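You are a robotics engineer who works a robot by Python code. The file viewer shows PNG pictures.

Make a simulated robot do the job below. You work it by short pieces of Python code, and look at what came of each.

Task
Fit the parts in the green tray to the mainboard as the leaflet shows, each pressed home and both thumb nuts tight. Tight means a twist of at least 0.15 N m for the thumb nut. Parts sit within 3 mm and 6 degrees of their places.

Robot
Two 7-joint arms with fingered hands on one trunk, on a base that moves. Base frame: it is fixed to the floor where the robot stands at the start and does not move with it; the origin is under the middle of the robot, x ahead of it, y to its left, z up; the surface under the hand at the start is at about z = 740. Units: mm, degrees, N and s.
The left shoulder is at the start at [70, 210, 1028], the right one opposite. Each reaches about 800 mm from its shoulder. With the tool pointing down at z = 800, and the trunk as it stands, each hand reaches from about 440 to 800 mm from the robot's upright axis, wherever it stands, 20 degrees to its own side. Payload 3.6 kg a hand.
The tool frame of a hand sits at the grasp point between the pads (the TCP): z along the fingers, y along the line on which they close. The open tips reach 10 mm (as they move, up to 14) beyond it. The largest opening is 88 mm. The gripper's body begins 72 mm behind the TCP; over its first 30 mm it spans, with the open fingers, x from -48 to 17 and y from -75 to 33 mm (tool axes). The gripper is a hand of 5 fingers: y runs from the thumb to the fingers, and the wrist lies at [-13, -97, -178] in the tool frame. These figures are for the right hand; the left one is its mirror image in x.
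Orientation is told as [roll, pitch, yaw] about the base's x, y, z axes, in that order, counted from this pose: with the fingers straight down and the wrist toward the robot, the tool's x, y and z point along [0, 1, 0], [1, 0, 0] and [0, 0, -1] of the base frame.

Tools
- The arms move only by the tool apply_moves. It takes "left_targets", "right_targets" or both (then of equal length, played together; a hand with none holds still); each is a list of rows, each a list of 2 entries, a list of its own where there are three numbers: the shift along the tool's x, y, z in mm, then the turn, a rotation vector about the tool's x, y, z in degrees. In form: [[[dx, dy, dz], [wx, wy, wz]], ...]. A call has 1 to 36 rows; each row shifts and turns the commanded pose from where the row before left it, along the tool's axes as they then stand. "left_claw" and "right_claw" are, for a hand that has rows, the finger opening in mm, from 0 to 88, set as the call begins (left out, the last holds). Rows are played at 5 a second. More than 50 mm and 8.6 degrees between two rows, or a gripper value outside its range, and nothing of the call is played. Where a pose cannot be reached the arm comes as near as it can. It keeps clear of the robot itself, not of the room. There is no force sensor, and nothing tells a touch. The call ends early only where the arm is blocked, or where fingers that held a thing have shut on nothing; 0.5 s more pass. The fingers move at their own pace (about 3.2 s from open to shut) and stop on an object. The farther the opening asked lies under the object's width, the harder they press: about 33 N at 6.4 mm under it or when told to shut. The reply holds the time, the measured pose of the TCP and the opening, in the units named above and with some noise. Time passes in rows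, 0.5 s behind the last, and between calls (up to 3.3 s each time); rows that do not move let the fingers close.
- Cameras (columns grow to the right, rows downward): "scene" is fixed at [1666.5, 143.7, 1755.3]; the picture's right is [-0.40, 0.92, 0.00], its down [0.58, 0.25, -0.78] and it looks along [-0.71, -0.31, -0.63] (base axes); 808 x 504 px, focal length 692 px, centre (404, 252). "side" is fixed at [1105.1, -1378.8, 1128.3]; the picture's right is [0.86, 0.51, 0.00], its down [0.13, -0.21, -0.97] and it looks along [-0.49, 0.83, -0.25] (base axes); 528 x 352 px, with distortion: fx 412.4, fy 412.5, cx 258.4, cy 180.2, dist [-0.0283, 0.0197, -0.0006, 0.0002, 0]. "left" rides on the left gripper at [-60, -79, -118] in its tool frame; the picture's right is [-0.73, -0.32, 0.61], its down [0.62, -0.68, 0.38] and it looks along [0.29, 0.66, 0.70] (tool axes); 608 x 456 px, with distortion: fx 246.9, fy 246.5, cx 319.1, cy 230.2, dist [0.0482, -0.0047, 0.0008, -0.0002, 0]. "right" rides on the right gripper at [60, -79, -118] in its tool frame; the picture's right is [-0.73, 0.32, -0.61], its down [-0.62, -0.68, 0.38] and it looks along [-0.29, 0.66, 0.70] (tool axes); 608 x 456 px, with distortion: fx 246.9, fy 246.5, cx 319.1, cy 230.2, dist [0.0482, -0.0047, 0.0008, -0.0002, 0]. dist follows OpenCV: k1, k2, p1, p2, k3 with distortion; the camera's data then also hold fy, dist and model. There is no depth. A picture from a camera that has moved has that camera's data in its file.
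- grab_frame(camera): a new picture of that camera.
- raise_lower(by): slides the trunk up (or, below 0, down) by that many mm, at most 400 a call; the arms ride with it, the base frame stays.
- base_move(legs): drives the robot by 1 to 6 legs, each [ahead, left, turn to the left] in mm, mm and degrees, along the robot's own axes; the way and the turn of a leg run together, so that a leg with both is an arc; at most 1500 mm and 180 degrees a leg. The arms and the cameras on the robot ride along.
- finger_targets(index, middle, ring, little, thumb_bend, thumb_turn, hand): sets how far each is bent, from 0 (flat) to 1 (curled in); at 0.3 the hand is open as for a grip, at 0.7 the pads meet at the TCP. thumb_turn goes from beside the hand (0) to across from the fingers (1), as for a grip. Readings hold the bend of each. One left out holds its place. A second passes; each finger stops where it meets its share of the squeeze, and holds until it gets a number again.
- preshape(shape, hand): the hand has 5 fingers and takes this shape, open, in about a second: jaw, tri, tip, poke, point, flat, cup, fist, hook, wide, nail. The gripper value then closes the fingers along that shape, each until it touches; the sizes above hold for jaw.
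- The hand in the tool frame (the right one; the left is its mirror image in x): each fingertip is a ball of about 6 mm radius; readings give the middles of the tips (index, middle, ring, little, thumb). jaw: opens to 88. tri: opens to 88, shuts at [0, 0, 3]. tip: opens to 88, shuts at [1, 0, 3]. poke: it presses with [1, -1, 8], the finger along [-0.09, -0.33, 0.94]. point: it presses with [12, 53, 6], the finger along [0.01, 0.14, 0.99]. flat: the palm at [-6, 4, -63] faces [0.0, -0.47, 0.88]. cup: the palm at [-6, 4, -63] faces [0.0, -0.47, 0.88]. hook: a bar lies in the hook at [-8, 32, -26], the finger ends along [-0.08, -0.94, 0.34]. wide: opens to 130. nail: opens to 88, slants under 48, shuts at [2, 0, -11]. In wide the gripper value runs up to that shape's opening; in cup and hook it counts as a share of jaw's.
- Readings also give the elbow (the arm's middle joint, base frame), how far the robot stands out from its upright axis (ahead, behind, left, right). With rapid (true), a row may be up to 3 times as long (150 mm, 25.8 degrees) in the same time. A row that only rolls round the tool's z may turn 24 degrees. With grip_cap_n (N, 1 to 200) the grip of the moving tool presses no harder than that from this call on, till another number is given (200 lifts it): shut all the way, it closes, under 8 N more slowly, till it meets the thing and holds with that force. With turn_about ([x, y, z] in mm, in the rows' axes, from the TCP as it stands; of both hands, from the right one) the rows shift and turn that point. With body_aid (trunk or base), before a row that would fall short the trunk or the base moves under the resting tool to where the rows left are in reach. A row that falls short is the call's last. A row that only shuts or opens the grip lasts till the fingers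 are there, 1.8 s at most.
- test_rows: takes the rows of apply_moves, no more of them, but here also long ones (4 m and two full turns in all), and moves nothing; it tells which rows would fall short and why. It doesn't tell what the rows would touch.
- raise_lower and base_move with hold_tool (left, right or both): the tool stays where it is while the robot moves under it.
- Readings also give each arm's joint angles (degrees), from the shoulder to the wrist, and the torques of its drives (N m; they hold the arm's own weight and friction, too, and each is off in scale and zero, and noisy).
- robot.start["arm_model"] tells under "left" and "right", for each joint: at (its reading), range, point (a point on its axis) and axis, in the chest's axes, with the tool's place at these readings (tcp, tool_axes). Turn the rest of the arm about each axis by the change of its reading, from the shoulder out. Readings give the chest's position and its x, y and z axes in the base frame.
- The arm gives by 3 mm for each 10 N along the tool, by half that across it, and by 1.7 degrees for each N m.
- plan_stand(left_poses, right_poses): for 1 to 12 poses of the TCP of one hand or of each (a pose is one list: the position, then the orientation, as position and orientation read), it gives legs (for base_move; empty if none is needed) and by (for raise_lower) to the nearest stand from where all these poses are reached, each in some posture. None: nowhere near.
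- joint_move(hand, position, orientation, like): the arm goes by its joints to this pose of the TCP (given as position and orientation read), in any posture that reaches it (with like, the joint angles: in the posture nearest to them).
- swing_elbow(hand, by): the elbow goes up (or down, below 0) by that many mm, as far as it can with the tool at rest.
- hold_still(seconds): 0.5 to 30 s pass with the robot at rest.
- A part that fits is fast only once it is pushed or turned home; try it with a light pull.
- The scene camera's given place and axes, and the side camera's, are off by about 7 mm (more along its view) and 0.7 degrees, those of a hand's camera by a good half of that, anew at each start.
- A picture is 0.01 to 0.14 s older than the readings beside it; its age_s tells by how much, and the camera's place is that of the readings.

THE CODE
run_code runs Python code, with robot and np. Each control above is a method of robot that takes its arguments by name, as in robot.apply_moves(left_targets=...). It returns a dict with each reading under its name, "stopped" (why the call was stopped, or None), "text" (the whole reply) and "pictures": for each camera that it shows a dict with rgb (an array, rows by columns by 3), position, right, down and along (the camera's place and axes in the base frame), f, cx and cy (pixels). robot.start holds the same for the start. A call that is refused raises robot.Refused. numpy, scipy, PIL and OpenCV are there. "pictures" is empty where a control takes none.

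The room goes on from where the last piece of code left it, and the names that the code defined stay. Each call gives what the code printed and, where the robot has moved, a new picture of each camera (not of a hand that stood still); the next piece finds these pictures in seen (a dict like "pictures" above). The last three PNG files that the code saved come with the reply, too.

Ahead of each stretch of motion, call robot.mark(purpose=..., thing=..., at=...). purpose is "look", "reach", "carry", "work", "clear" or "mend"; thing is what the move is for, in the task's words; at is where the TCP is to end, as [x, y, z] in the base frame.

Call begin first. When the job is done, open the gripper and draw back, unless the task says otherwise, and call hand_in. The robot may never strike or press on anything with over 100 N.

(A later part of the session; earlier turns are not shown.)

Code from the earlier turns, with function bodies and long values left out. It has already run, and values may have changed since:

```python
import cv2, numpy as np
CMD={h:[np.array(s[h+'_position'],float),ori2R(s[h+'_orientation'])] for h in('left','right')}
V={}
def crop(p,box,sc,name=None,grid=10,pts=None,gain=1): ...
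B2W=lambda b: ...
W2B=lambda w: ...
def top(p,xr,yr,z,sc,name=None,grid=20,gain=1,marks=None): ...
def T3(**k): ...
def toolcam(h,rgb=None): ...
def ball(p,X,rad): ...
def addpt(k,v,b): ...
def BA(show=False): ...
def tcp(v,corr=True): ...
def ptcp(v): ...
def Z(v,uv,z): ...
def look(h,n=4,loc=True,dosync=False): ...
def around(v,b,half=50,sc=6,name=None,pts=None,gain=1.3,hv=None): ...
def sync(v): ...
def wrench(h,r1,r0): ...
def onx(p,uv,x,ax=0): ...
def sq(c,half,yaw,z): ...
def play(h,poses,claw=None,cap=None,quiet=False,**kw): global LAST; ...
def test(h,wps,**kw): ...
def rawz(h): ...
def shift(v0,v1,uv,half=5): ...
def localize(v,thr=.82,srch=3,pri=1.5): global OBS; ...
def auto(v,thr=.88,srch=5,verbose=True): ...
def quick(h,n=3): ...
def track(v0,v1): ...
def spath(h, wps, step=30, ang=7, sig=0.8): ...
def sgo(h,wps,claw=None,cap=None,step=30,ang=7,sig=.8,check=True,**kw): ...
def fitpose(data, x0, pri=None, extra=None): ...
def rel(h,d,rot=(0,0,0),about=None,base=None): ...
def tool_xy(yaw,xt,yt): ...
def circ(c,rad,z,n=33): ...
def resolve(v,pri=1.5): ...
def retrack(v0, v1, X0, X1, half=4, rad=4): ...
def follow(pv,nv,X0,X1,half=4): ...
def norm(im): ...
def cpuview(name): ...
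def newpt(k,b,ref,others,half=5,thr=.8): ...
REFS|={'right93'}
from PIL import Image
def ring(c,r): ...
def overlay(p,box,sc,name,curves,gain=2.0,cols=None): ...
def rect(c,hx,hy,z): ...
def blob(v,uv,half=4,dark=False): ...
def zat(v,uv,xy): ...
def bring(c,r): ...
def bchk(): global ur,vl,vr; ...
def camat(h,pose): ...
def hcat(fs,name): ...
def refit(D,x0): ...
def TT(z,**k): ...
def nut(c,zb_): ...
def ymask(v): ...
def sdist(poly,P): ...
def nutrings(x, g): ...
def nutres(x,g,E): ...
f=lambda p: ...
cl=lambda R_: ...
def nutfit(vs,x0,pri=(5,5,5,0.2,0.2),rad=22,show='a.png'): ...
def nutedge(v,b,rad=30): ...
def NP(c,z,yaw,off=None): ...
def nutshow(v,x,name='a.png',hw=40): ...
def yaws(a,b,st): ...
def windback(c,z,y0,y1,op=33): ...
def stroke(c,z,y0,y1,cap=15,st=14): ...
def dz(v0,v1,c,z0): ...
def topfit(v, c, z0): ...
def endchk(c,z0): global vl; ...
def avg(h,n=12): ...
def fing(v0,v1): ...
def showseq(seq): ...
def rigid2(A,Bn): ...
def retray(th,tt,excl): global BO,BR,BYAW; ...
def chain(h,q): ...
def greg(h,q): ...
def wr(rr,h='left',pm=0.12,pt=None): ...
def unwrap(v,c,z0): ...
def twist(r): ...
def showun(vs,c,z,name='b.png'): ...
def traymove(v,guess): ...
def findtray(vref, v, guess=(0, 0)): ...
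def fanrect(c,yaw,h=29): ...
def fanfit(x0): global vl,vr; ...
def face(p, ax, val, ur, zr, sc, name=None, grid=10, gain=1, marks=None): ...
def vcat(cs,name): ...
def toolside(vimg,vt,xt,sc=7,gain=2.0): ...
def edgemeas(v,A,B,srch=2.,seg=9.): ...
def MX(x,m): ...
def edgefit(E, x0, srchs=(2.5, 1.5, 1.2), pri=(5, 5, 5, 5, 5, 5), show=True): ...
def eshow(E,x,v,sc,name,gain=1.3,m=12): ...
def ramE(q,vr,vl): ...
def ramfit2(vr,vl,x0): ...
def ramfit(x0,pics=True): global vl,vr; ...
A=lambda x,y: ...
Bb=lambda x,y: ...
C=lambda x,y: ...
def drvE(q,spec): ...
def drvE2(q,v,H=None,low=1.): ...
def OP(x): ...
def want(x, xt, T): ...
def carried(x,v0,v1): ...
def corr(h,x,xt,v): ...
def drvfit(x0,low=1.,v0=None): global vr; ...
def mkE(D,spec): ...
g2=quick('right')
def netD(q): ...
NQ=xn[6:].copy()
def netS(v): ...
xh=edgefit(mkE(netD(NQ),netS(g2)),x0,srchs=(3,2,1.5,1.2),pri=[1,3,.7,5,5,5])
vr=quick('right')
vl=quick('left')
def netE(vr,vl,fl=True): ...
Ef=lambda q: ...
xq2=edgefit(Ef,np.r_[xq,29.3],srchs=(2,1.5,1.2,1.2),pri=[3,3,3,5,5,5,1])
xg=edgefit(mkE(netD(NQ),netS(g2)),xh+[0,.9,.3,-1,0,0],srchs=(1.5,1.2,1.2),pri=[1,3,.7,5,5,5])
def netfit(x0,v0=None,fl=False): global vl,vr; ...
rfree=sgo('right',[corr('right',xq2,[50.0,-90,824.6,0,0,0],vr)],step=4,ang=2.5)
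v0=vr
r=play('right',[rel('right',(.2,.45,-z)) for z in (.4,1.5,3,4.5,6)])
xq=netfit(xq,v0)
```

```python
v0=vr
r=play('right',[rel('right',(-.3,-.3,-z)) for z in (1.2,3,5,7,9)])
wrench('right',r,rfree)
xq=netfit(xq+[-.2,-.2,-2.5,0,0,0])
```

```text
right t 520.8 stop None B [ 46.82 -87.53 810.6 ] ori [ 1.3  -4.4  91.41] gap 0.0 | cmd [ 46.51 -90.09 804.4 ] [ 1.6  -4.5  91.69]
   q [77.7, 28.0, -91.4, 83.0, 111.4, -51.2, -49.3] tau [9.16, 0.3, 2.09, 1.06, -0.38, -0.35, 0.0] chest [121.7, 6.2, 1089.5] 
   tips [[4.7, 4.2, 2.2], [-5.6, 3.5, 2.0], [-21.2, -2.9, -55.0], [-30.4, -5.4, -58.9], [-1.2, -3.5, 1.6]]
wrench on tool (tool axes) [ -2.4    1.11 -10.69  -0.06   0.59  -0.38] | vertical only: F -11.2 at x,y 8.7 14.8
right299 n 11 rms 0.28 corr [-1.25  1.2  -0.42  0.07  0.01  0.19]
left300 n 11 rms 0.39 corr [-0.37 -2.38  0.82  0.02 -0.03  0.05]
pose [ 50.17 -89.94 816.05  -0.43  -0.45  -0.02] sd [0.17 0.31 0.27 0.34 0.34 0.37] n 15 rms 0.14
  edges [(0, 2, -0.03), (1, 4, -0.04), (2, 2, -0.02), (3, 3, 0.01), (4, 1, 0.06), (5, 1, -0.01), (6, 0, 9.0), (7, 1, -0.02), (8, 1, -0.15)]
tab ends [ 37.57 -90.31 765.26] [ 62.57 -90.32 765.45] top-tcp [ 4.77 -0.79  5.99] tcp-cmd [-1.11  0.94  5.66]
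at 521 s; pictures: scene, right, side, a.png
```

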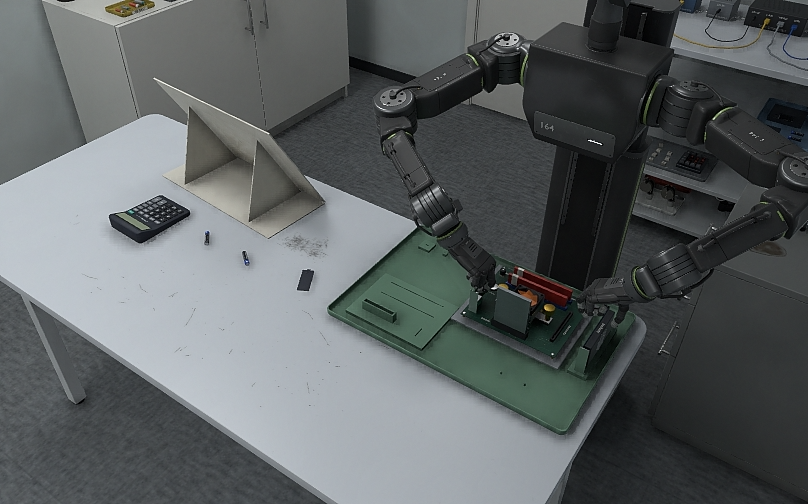

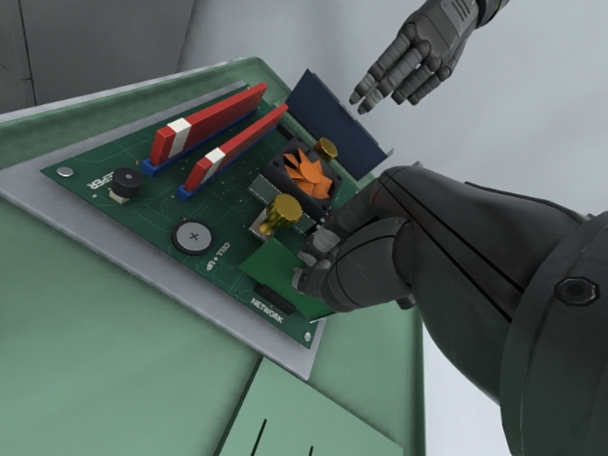

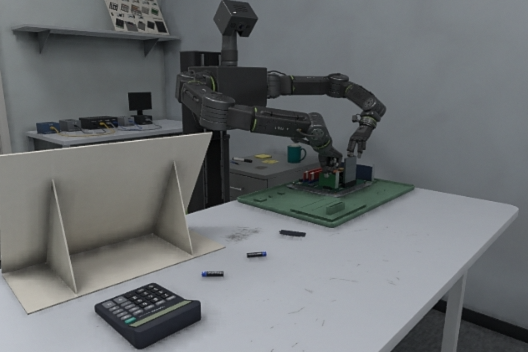

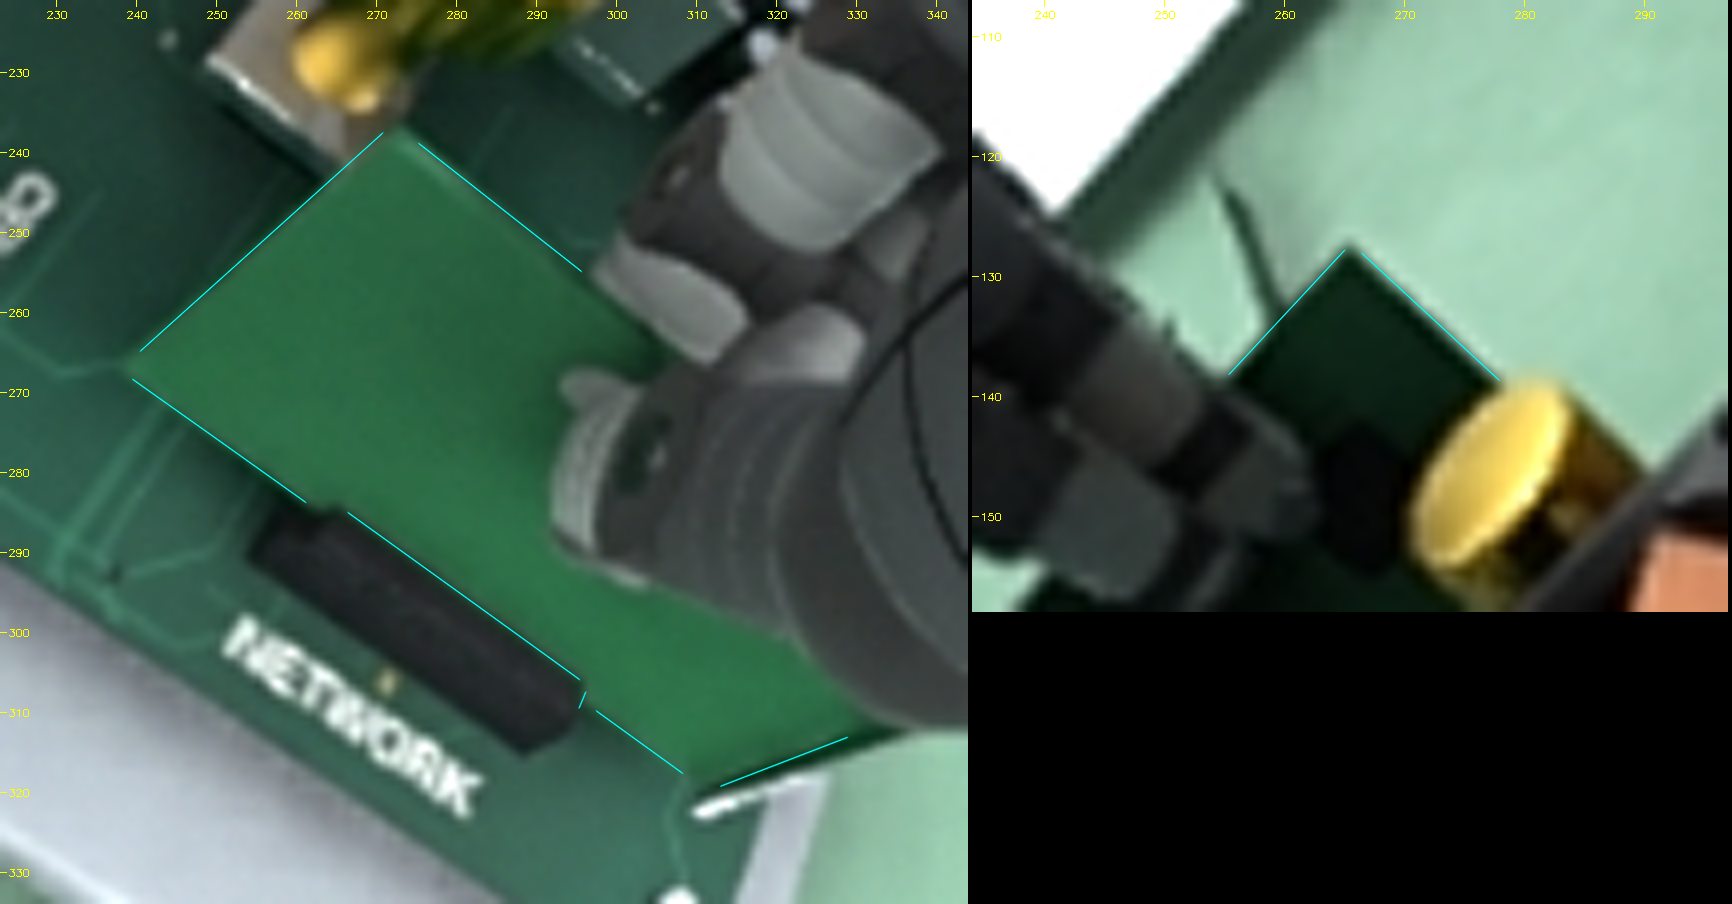

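```python
r=play('right',[rel('right',(0,0,-z)) for z in (2,4,5.2)])
wrench('right',r,rfree)
xq=netfit(xq)
zt=W2B(tcp(vr)[0])[2];zc=W2B(CMD['right'][0])[2];up=zt+1.3+2.0-zc;print('up',up)
r=play('right',[rel('right',(0,0,up*f)) for f in (.2,.5,.75,.92,1)])
wrench('right',r,rfree)
xq=netfit(xq)
```

```text
right t 521.8 stop None B [ 45.65 -88.29 810.2 ] ori [ 1.3  -4.6  91.61] gap 0.9 | cmd [ 46.51 -90.09 799.2 ] [ 1.6  -4.5  91.69]
   q [78.5, 27.9, -92.7, 82.6, 112.9, -50.4, -50.2] tau [4.98, 1.13, -2.36, -0.13, -1.5, -0.95, -0.16] chest [120.2, 4.4, 1088.3] 
   tips [[4.7, 4.2, 2.2], [-7.4, 4.1, 1.7], [-21.2, -2.9, -55.0], [-30.4, -5.4, -58.9], [-1.5, -4.5, 1.3]]
wrench on tool (tool axes) [ -0.74   2.33 -21.62  -0.21   0.55  -0.33] | vertical only: F -21.9 at x,y 14.2 23.2
right301 n 12 rms 0.28 corr [-0.71  0.96  0.01  0.03 -0.15  0.05]
left302 n 11 rms 0.39 corr [-0.35 -2.16  1.53  0.01  0.    0.14]
pose [ 50.37 -89.86 816.07  -0.5    0.02   0.23] sd [0.23 0.32 0.32 0.3  0.5  0.44] n 15 rms 0.19
  edges [(0, 2, -0.02), (1, 4, -0.11), (2, 2, -0.08), (3, 3, 0.07), (4, 1, 0.33), (5, 1, -0.12), (6, 0, 9.0), (7, 1, 0.07), (8, 1, -0.12)]
tab ends [ 37.35 -90.35 765.38] [ 62.35 -90.25 765.37] top-tcp [ 5.34 -0.64  7.15] tcp-cmd [-1.48  0.88  9.72]
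up 13.022585916840285
right t 523.1 stop None B [ 45.16 -89.82 812.4 ] ori [ 1.5  -4.2  91.51] gap 0.2 | cmd [ 46.51 -90.09 812.23] [ 1.6  -4.5  91.69]
   q [79.0, 28.1, -92.8, 83.3, 112.6, -50.8, -49.3] tau [16.31, 0.66, 6.78, 1.58, 0.42, 0.77, 0.12] chest [123.4, 4.4, 1087.5] 
   tips [[4.7, 4.2, 2.2], [-7.4, 4.1, 1.7], [-21.2, -2.9, -55.0], [-30.4, -5.4, -58.9], [-1.5, -4.5, 1.3]]
wrench on tool (tool axes) [-3.77  1.77  2.55  0.19  1.12 -0.77] | vertical only: F 1.8 at x,y -148.3 45.0
right303 n 11 rms 0.24 corr [-1.71  0.91 -0.77 -0.02 -0.02  0.11]
left304 n 10 rms 0.32 corr [-0.06 -1.54  2.56  0.03  0.02 -0.04]
pose [ 50.16 -89.8  816.12  -0.66  -0.14   0.13] sd [0.17 0.32 0.29 0.35 0.38 0.38] n 14 rms 0.14
  edges [(0, 1, -0.03), (1, 4, -0.1), (2, 2, -0.01), (3, 3, -0.01), (4, 1, 0.21), (5, 1, -0.0), (6, 0, 9.0), (7, 1, 0.03), (8, 1, -0.22)]
tab ends [ 37.29 -90.41 765.4 ] [ 62.29 -90.35 765.46] top-tcp [ 5.02 -0.47  5.38] tcp-cmd [-1.36  0.76 -1.49]
at 523 s; pictures: scene, side, a.png
```

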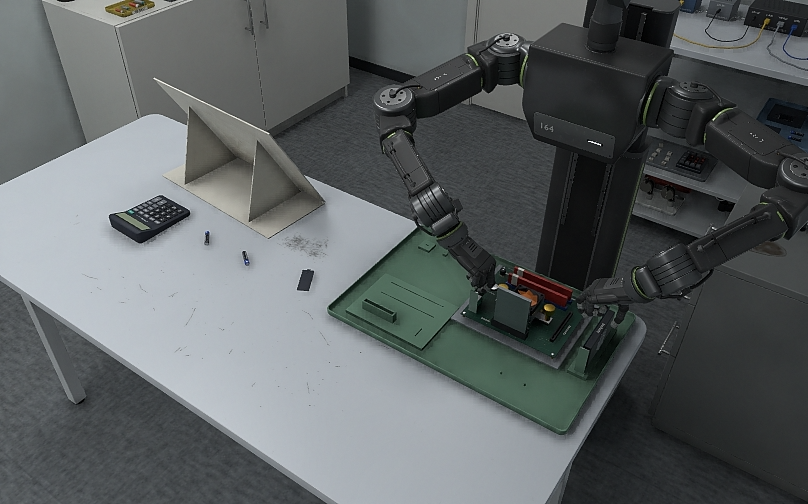

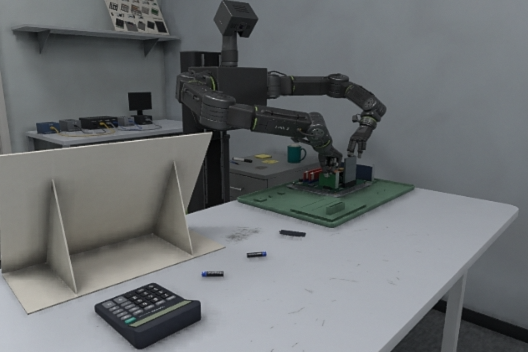

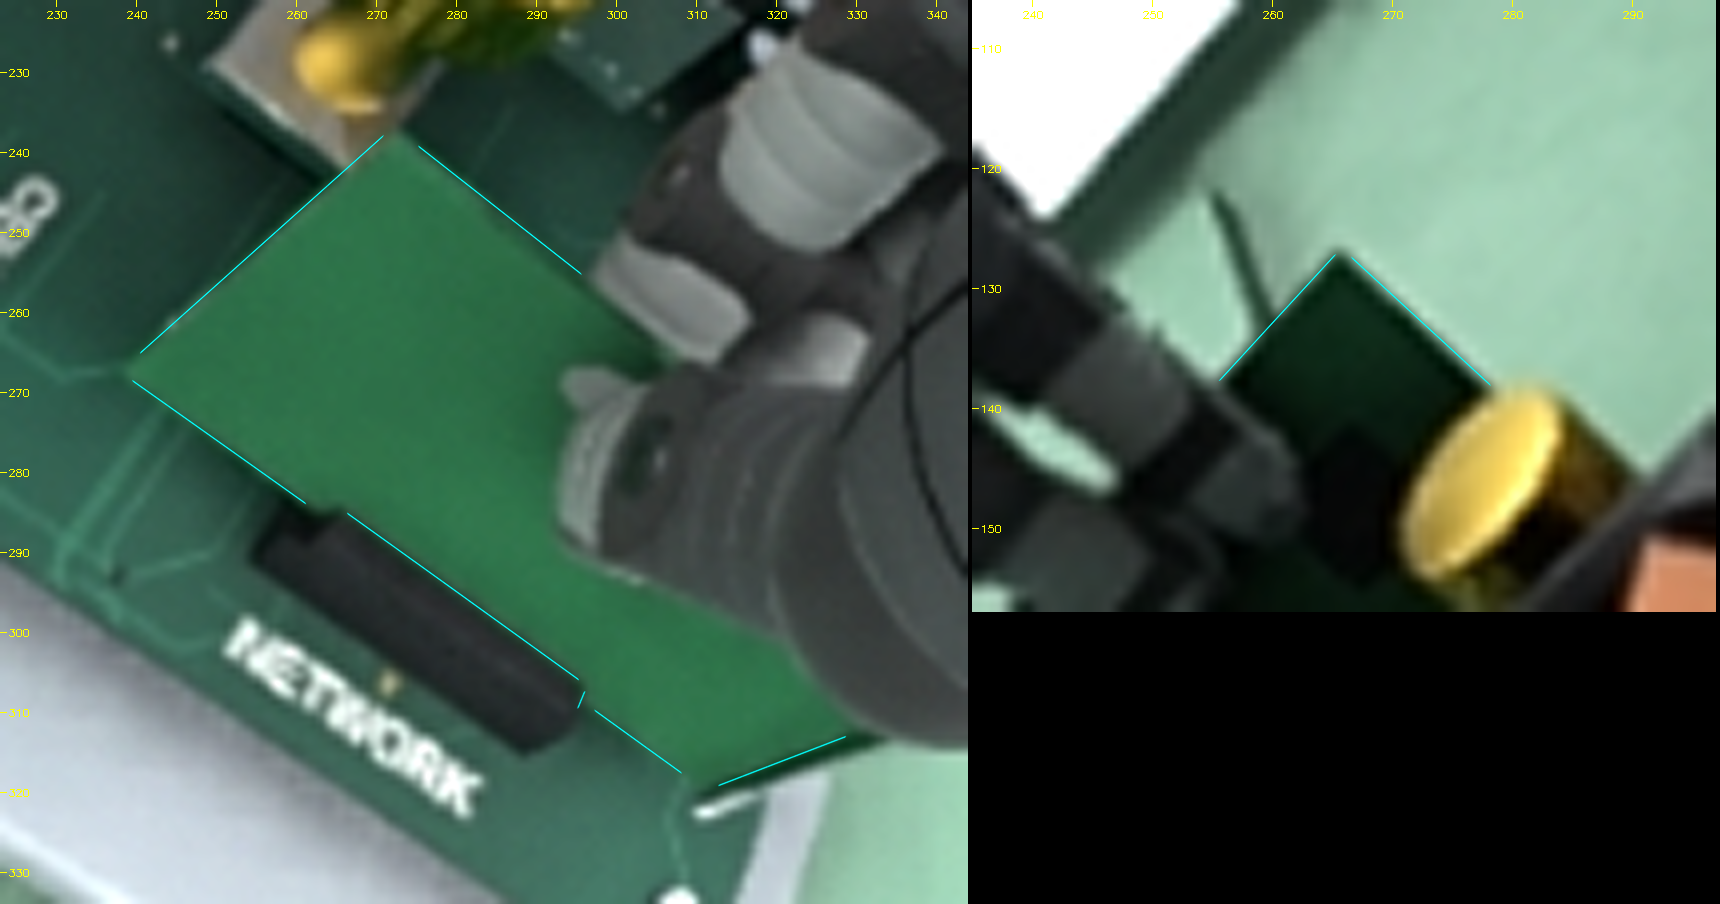

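```python
r=play('right',[rel('right',(0,0,1.2))])
wrench('right',r,rfree)
xq=netfit(xq)
crop(V['left209'],(245,205,500,385),6,'a.png',gain=1.8)
crop(V['right265'],(0,0,250,190),6,'b.png',gain=1.8)
crop(V['right286'],(0,50,150,260),6,'c.png',gain=1.8);
```

```text
right t 523.4 stop None B [ 45.18 -89.92 812.7 ] ori [ 1.5  -4.2  91.51] gap 0.2 | cmd [ 46.51 -90.09 813.43] [ 1.6  -4.5  91.69]
   q [79.0, 28.1, -92.8, 83.4, 112.6, -50.7, -49.2] tau [17.22, 0.54, 7.6, 1.93, 0.6, 0.72, 0.15] chest [123.5, 4.3, 1087.6] 
   tips [[4.5, 4.5, 3.3], [-7.4, 4.1, 1.7], [-21.2, -2.9, -55.0], [-30.4, -5.4, -58.9], [-1.5, -4.5, 1.3]]
wrench on tool (tool axes) [-4.62  1.79  5.2   0.06  1.15 -0.77] | vertical only: F 4.3 at x,y -42.3 -13.5
right305 n 11 rms 0.25 corr [-1.68  0.99 -0.77  0.01 -0.01  0.1 ]
left306 n 10 rms 0.3 corr [-0.05 -1.49  2.54  0.03  0.02 -0.04]
pose [ 50.19 -89.86 816.18  -0.59  -0.32   0.02] sd [0.17 0.3  0.3  0.29 0.4  0.39] n 15 rms 0.17
  edges [(0, 2, -0.02), (1, 4, -0.13), (2, 2, -0.04), (3, 3, 0.02), (4, 1, 0.25), (5, 1, -0.03), (6, 0, 9.0), (7, 1, 0.05), (8, 1, -0.18)]
tab ends [ 37.47 -90.38 765.41] [ 62.47 -90.38 765.55] top-tcp [ 5.04 -0.51  5.2 ] tcp-cmd [-1.35  0.75 -2.45]
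at 523 s; pictures: scene, side, a.png, b.png, c.png
```

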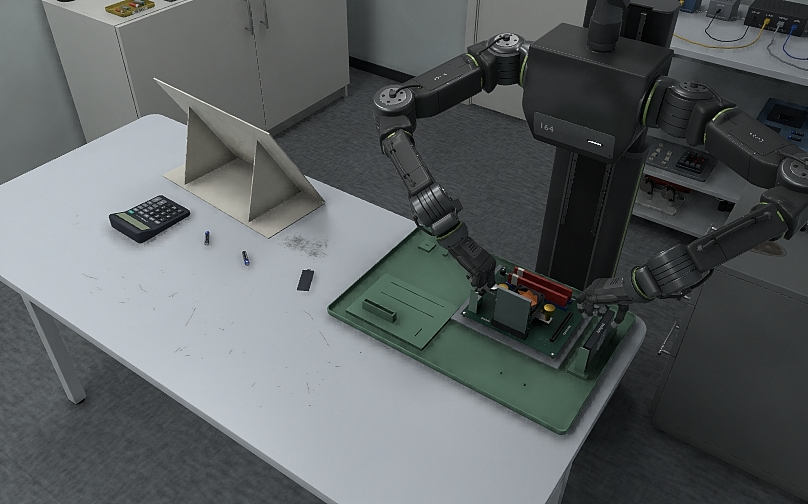

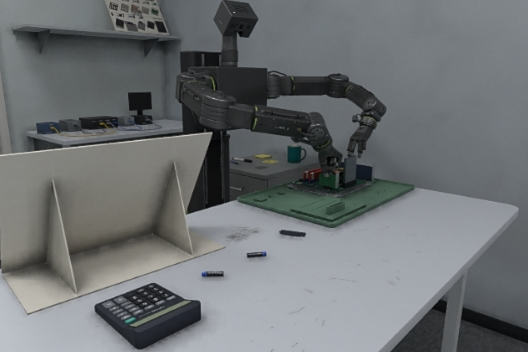

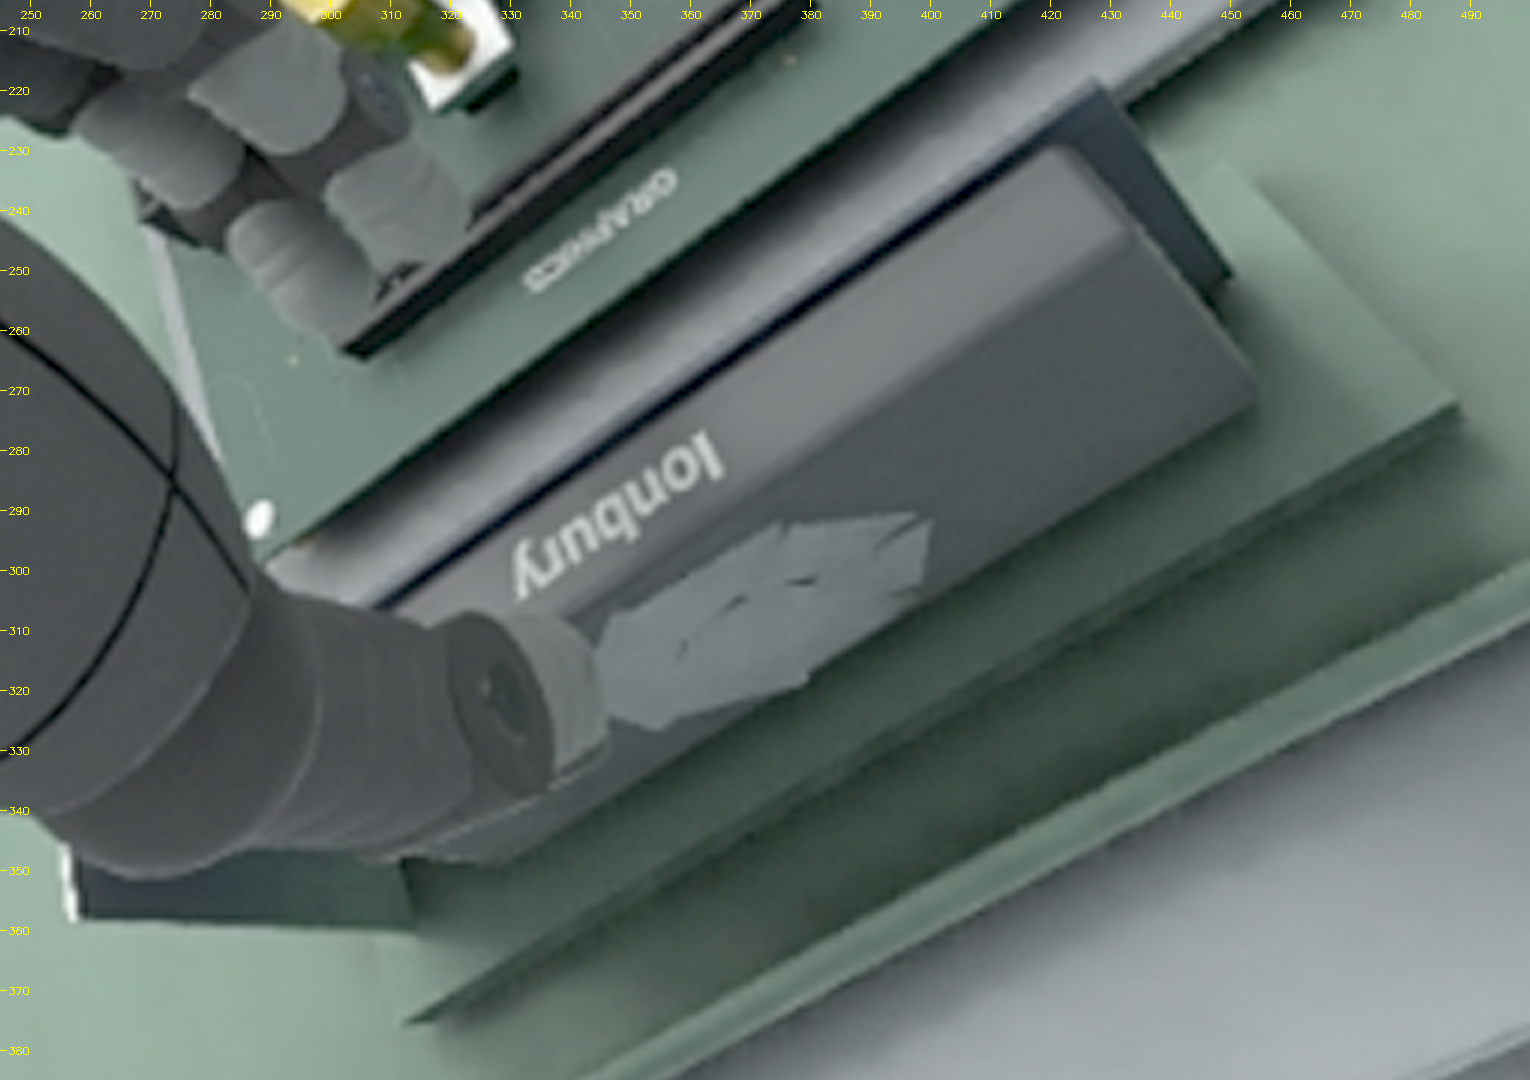

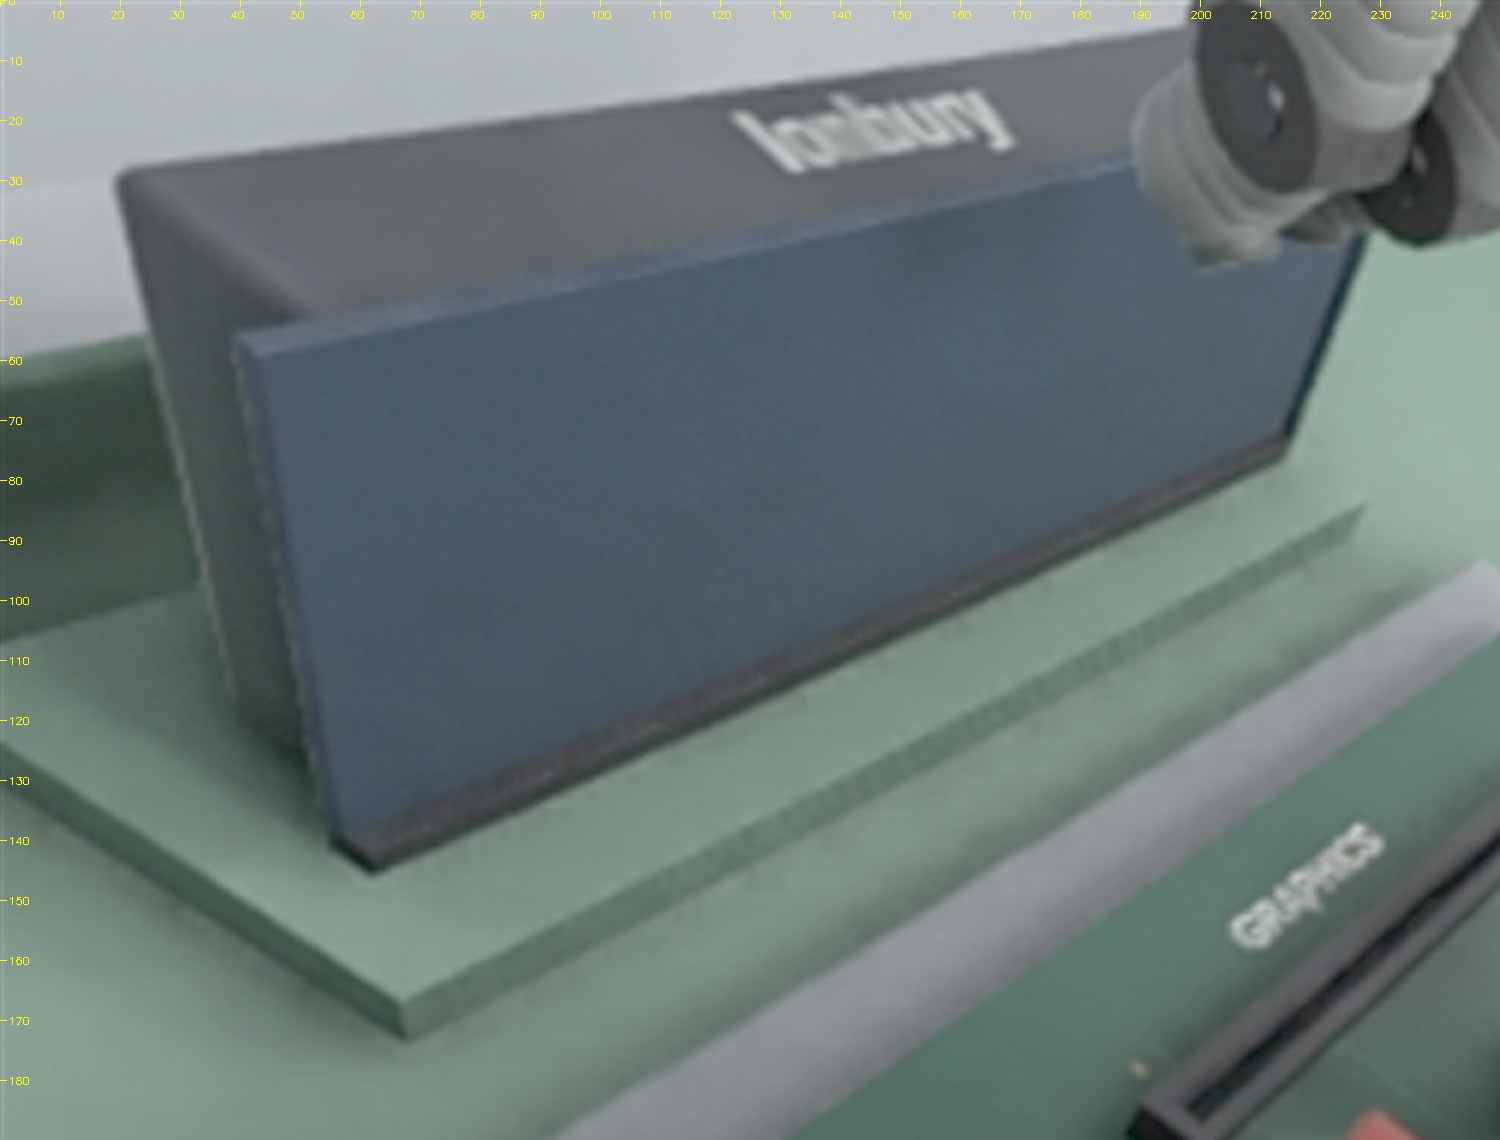

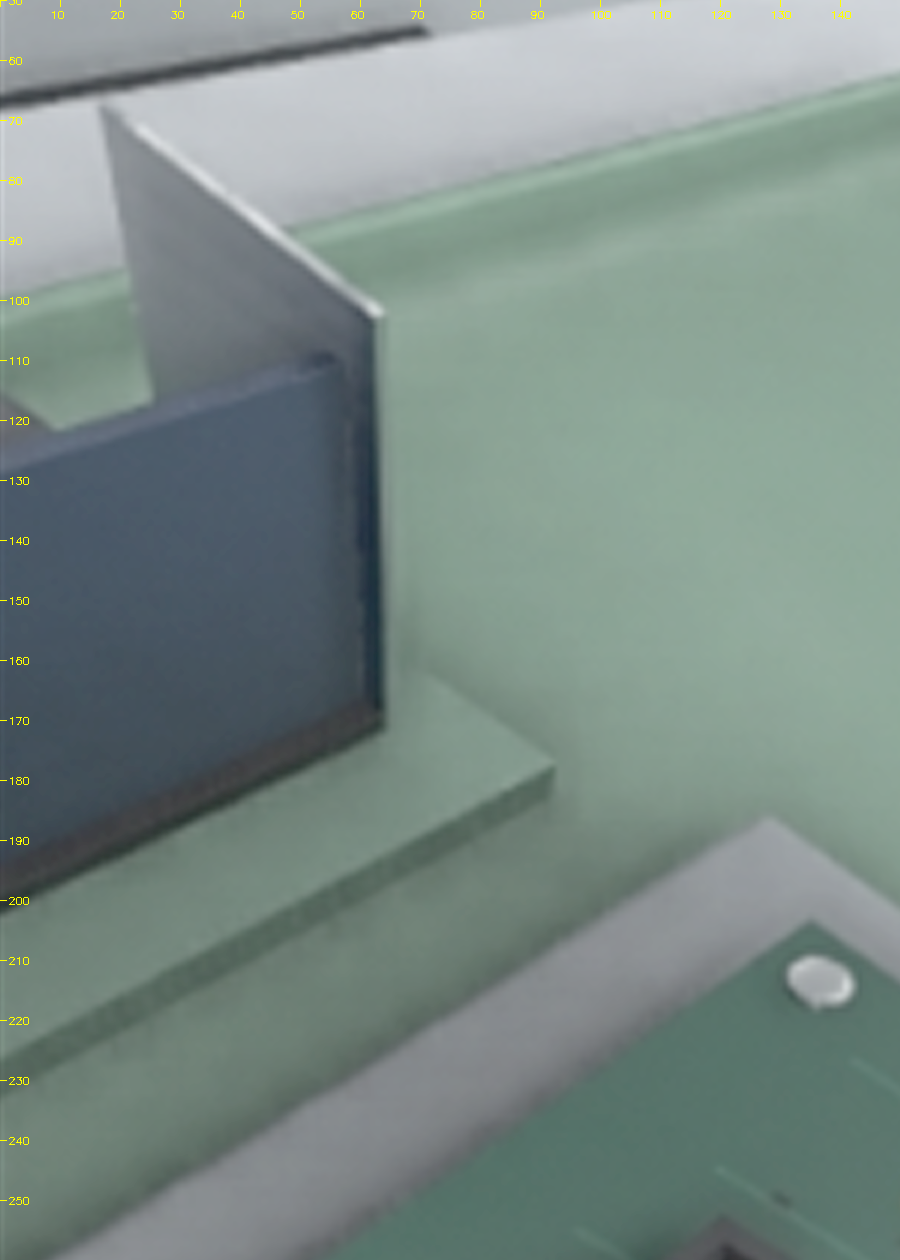

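```python
print(T3(left209=(427.6,217.8),right265=(42.5,59.7)),T3(left209=(433.3,245),right265=(19.7,29.7)))
print('far top',zat('right286',(56,111),(86.5,146.3)) )
cs=[face('right265',1,146.3,(-70,100),(740,820),8,gain=1.8),face('right286',1,146.3,(-70,100),(740,820),8,gain=1.8),face('left209',1,161.5,(-70,100),(740,820),8,gain=1.8)]
vcat(cs,'a.png')
Image.fromarray(np.hstack([top(v,(-70,100),(130,180),803,7,gain=1.8,grid=10) for v in ['right265','left209','right286','right293']])).save('b.png')
```

```text
(array([-56.94, 148.25, 807.2 ]), np.float64(0.1)) (array([-49.78, 163.11, 804.48]), np.float64(1.1))
far top (np.float64(809.69), np.float64(4.44))
at 523 s; pictures: a.png, b.png
```

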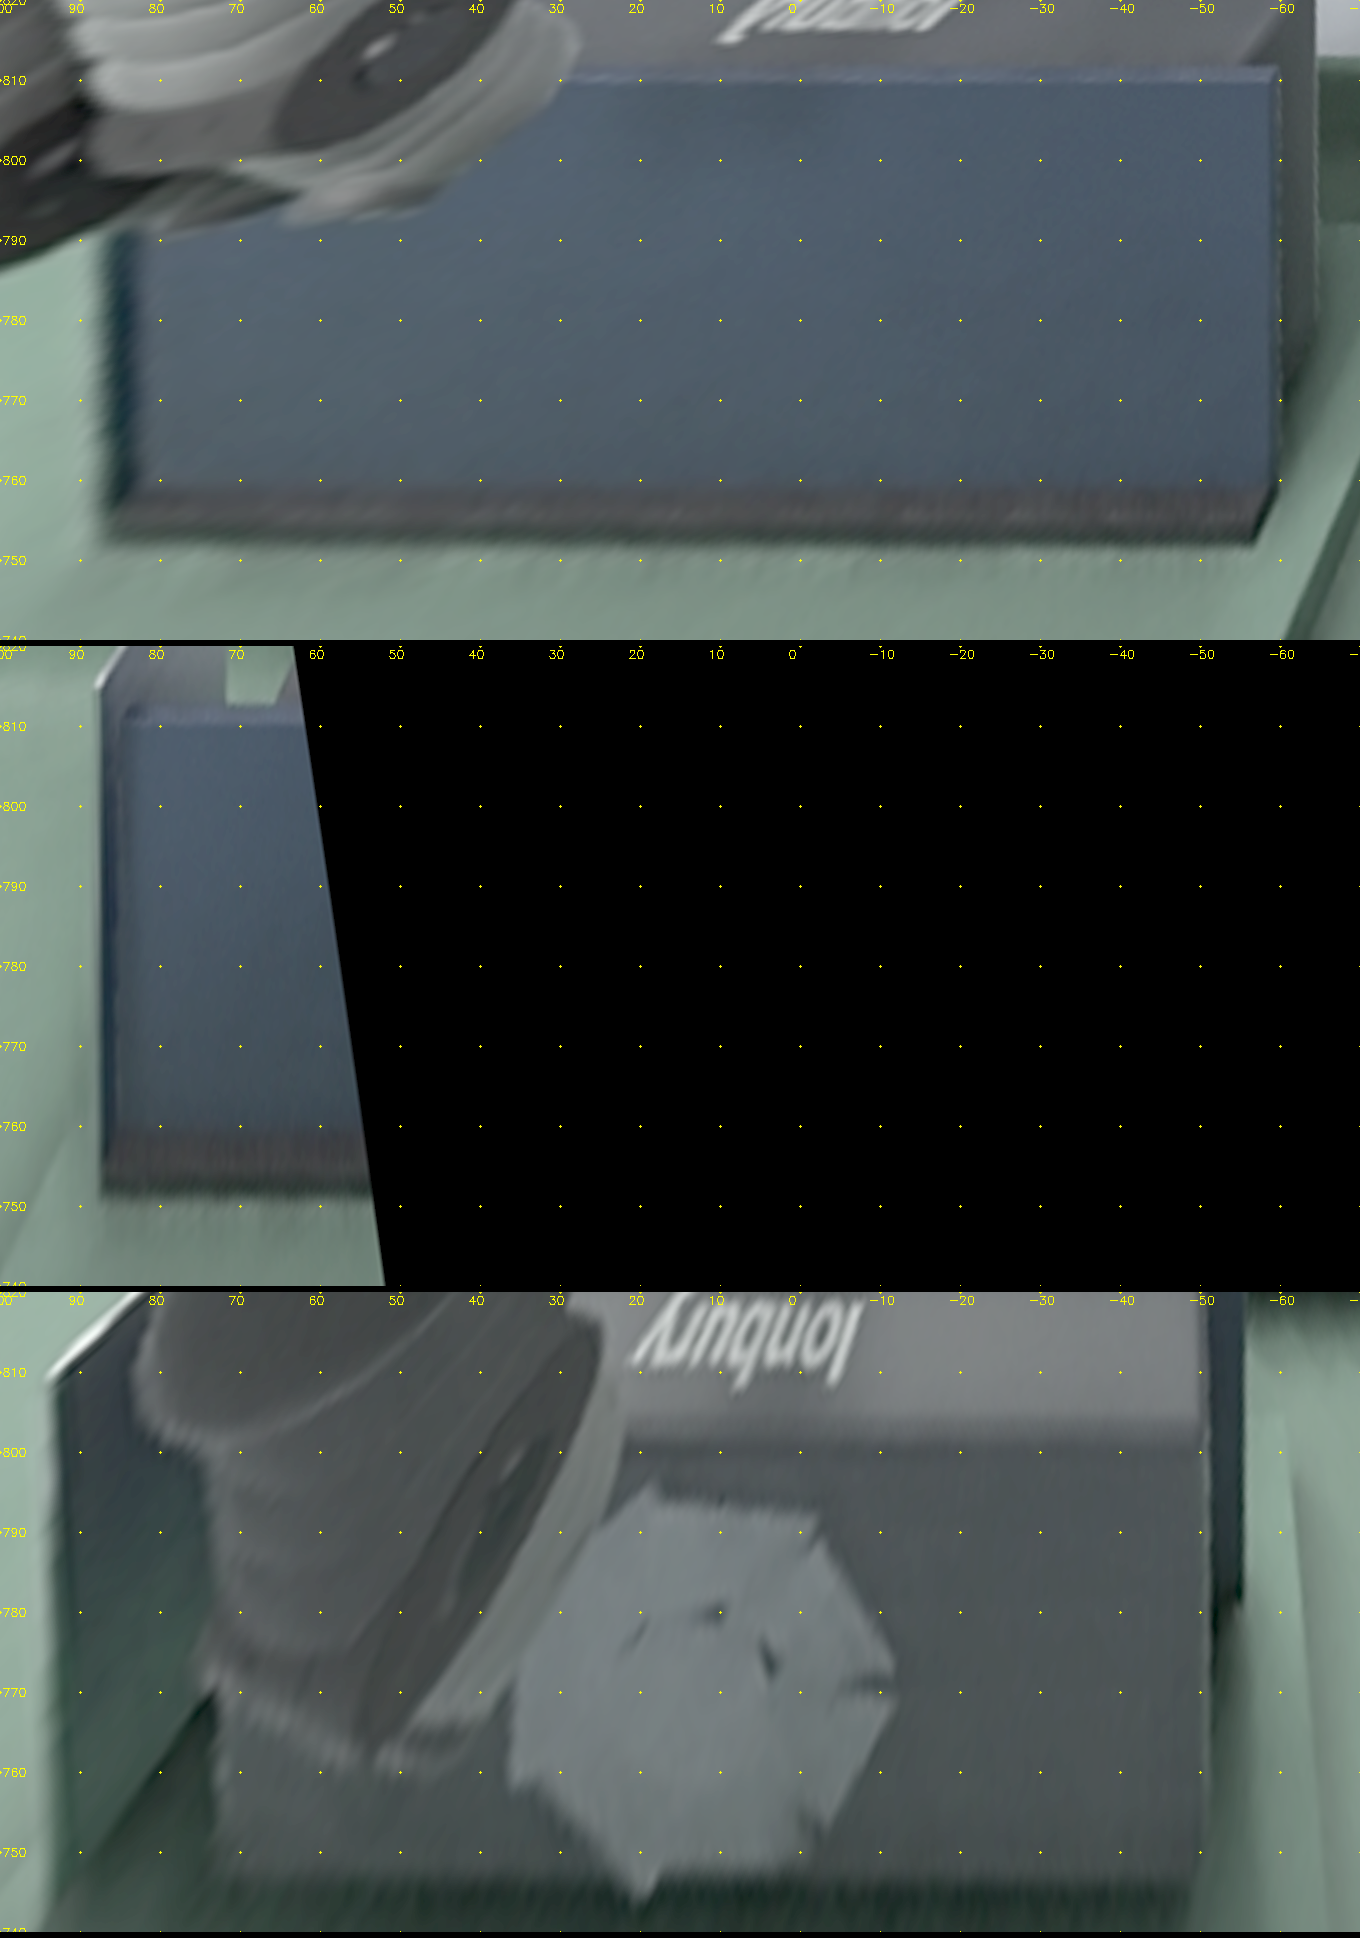

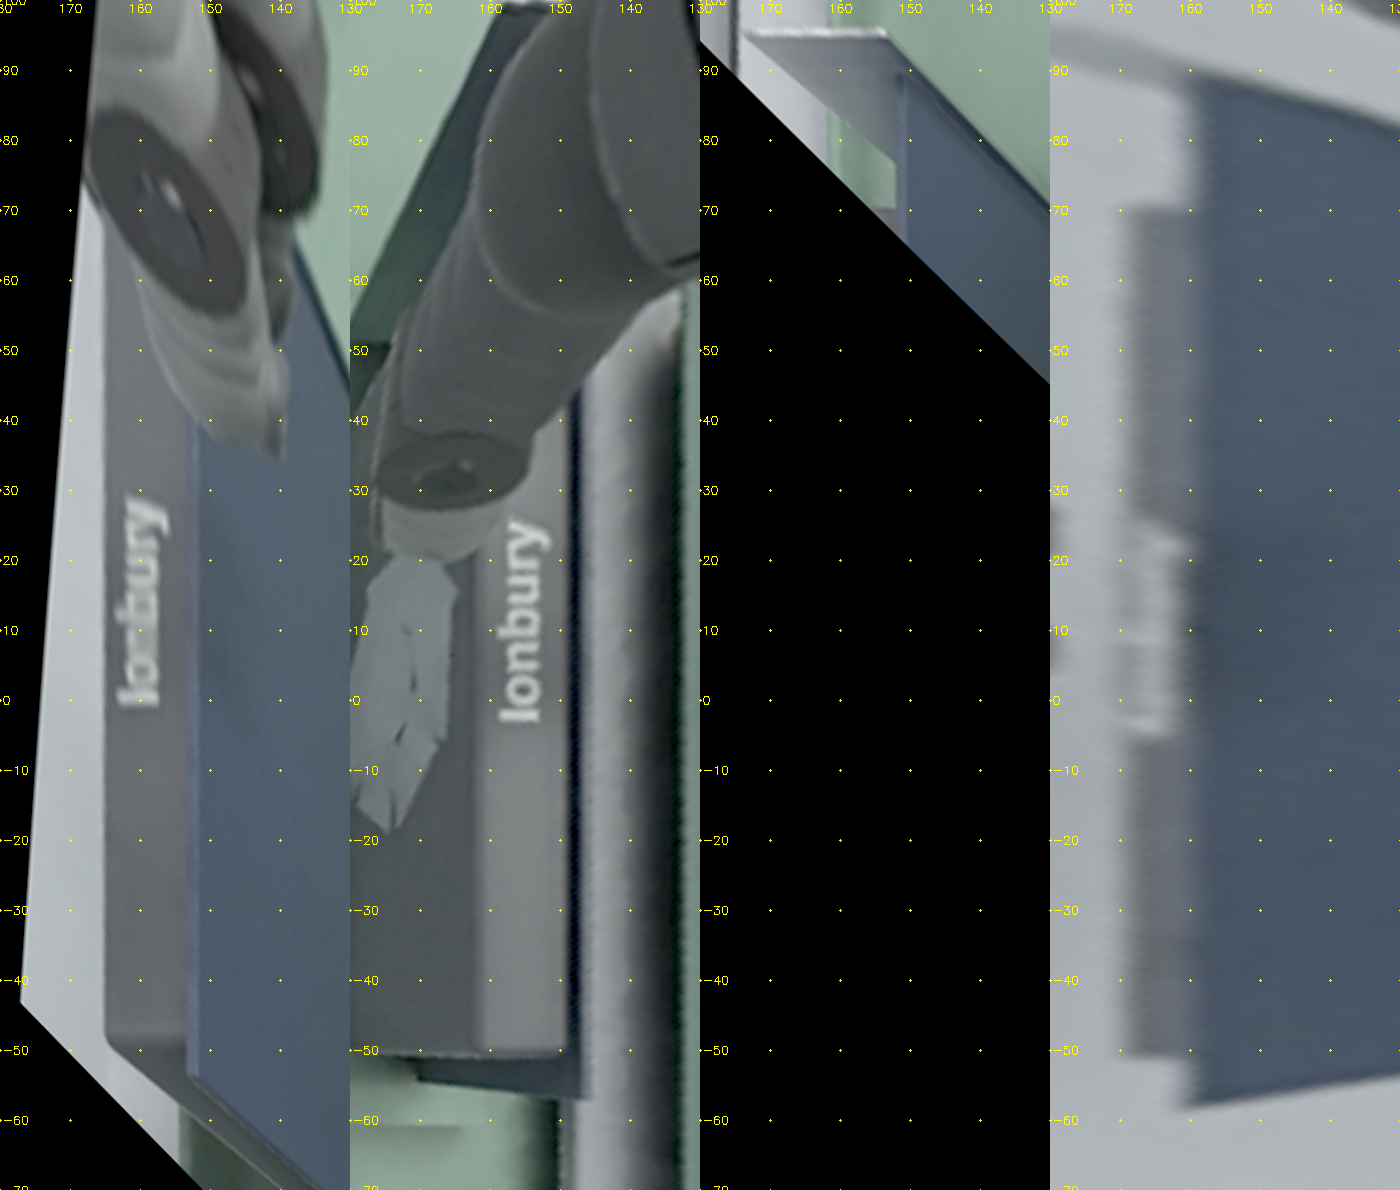

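```python
def gD(q):
    L,H,fy,fz,cy,cz,c0,c1,cb,bz=q;t=.8
    return {'topn':((-L+1,-t,0),(L-3,-t,0)),'topf':((-L+1,t,0),(L-3,t,0)),'endn':((-L,-t,-1.5),(-L,-t,-H+2)),'endf':((-L,t,-1.5),(-L,t,-H+2)),
            'fin':((-L+2,-t,-H),(L-3,-t,-H)),'fout':((-L+2,-fy,fz),(L-3,-fy,fz)),'br':((L+.5,-2,-2),(L+.5,-2,-H+2)),'brL':((L+.5,18,bz-2),(L+.5,18,-H+2)),'brT':((L+.5,0,bz),(L+.5,16,bz)),
            'ctop':((c0+2,cy-.4,cz-.4),(c1-2,cy-.4,cz-.4)),'cbot':((c0+2,cy,cb),(c1-2,cy,cb)),'cend':((c0+.2,cy-.4,cz-3),(c0+.2,cy-.4,cb+2))}
GQ=[72,51,4,-53,14.3,-2.1,-65.3,55,-52,5.5]
spec={'right265':[('topn',0,.55),('topf',0,.55),'endn','fin','fout',('br',.4,1),('ctop',0,.85),'cend'],'right286':[('topn',.86,1),('fout',.8,1),'br','brT',('brL',0,.2)],'right305':['endn','br',('ctop',0,.35),('ctop',.65,1)],
      'left209':[('topn',0,.68),('endn',0,.95),'cbot',('cend',.5,1),'brL']}
xg=edgefit(lambda q:mkE(gD(q),spec),np.r_[[15,149,807.4,0,0,0],GQ],srchs=(2.5,2,1.5,1.2),pri=[3,3,3,1,.5,.5]+[1.5]*10)
GQ=xg[6:].copy();E=mkE(gD(GQ),spec)
eshow(E,xg,'right265',6,'a.png',gain=2);eshow(E,xg,'left209',6,'b.png',gain=2)
```

```text
pose [ 15.67 149.55 806.5   -0.76   0.04  -0.07  72.31  50.53   3.64 -52.94  14.2   -0.84 -66.54  55.   -54.95   7.04] sd [0.11 0.04 0.06 0.21 0.07 0.04 0.08 0.34 0.41 0.7  0.21 0.23 0.22 1.5  0.86 0.3 ] n 168 rms 0.29
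  edges [(0, 14, 0.12), (1, 11, 0.04), (2, 8, 0.18), (3, 18, 0.02), (4, 17, 0.02), (5, 3, 0.51), (6, 18, 0.02), (7, 9, 0.01), (8, 5, -0.47), (9, 6, 0.0), (10, 5, 0.05), (11, 5, -0.01), (12, 0, 9.0), (13, 4, -0.36), (14, 3, -0.79), (15, 3, 0.03), (16, 3, -0.1), (17, 16, 0.09), (18, 3, 0.33), (19, 16, -0.0), (20, 1, 0.71), (21, 0, 9.0)]
at 523 s; pictures: a.png, b.png
```

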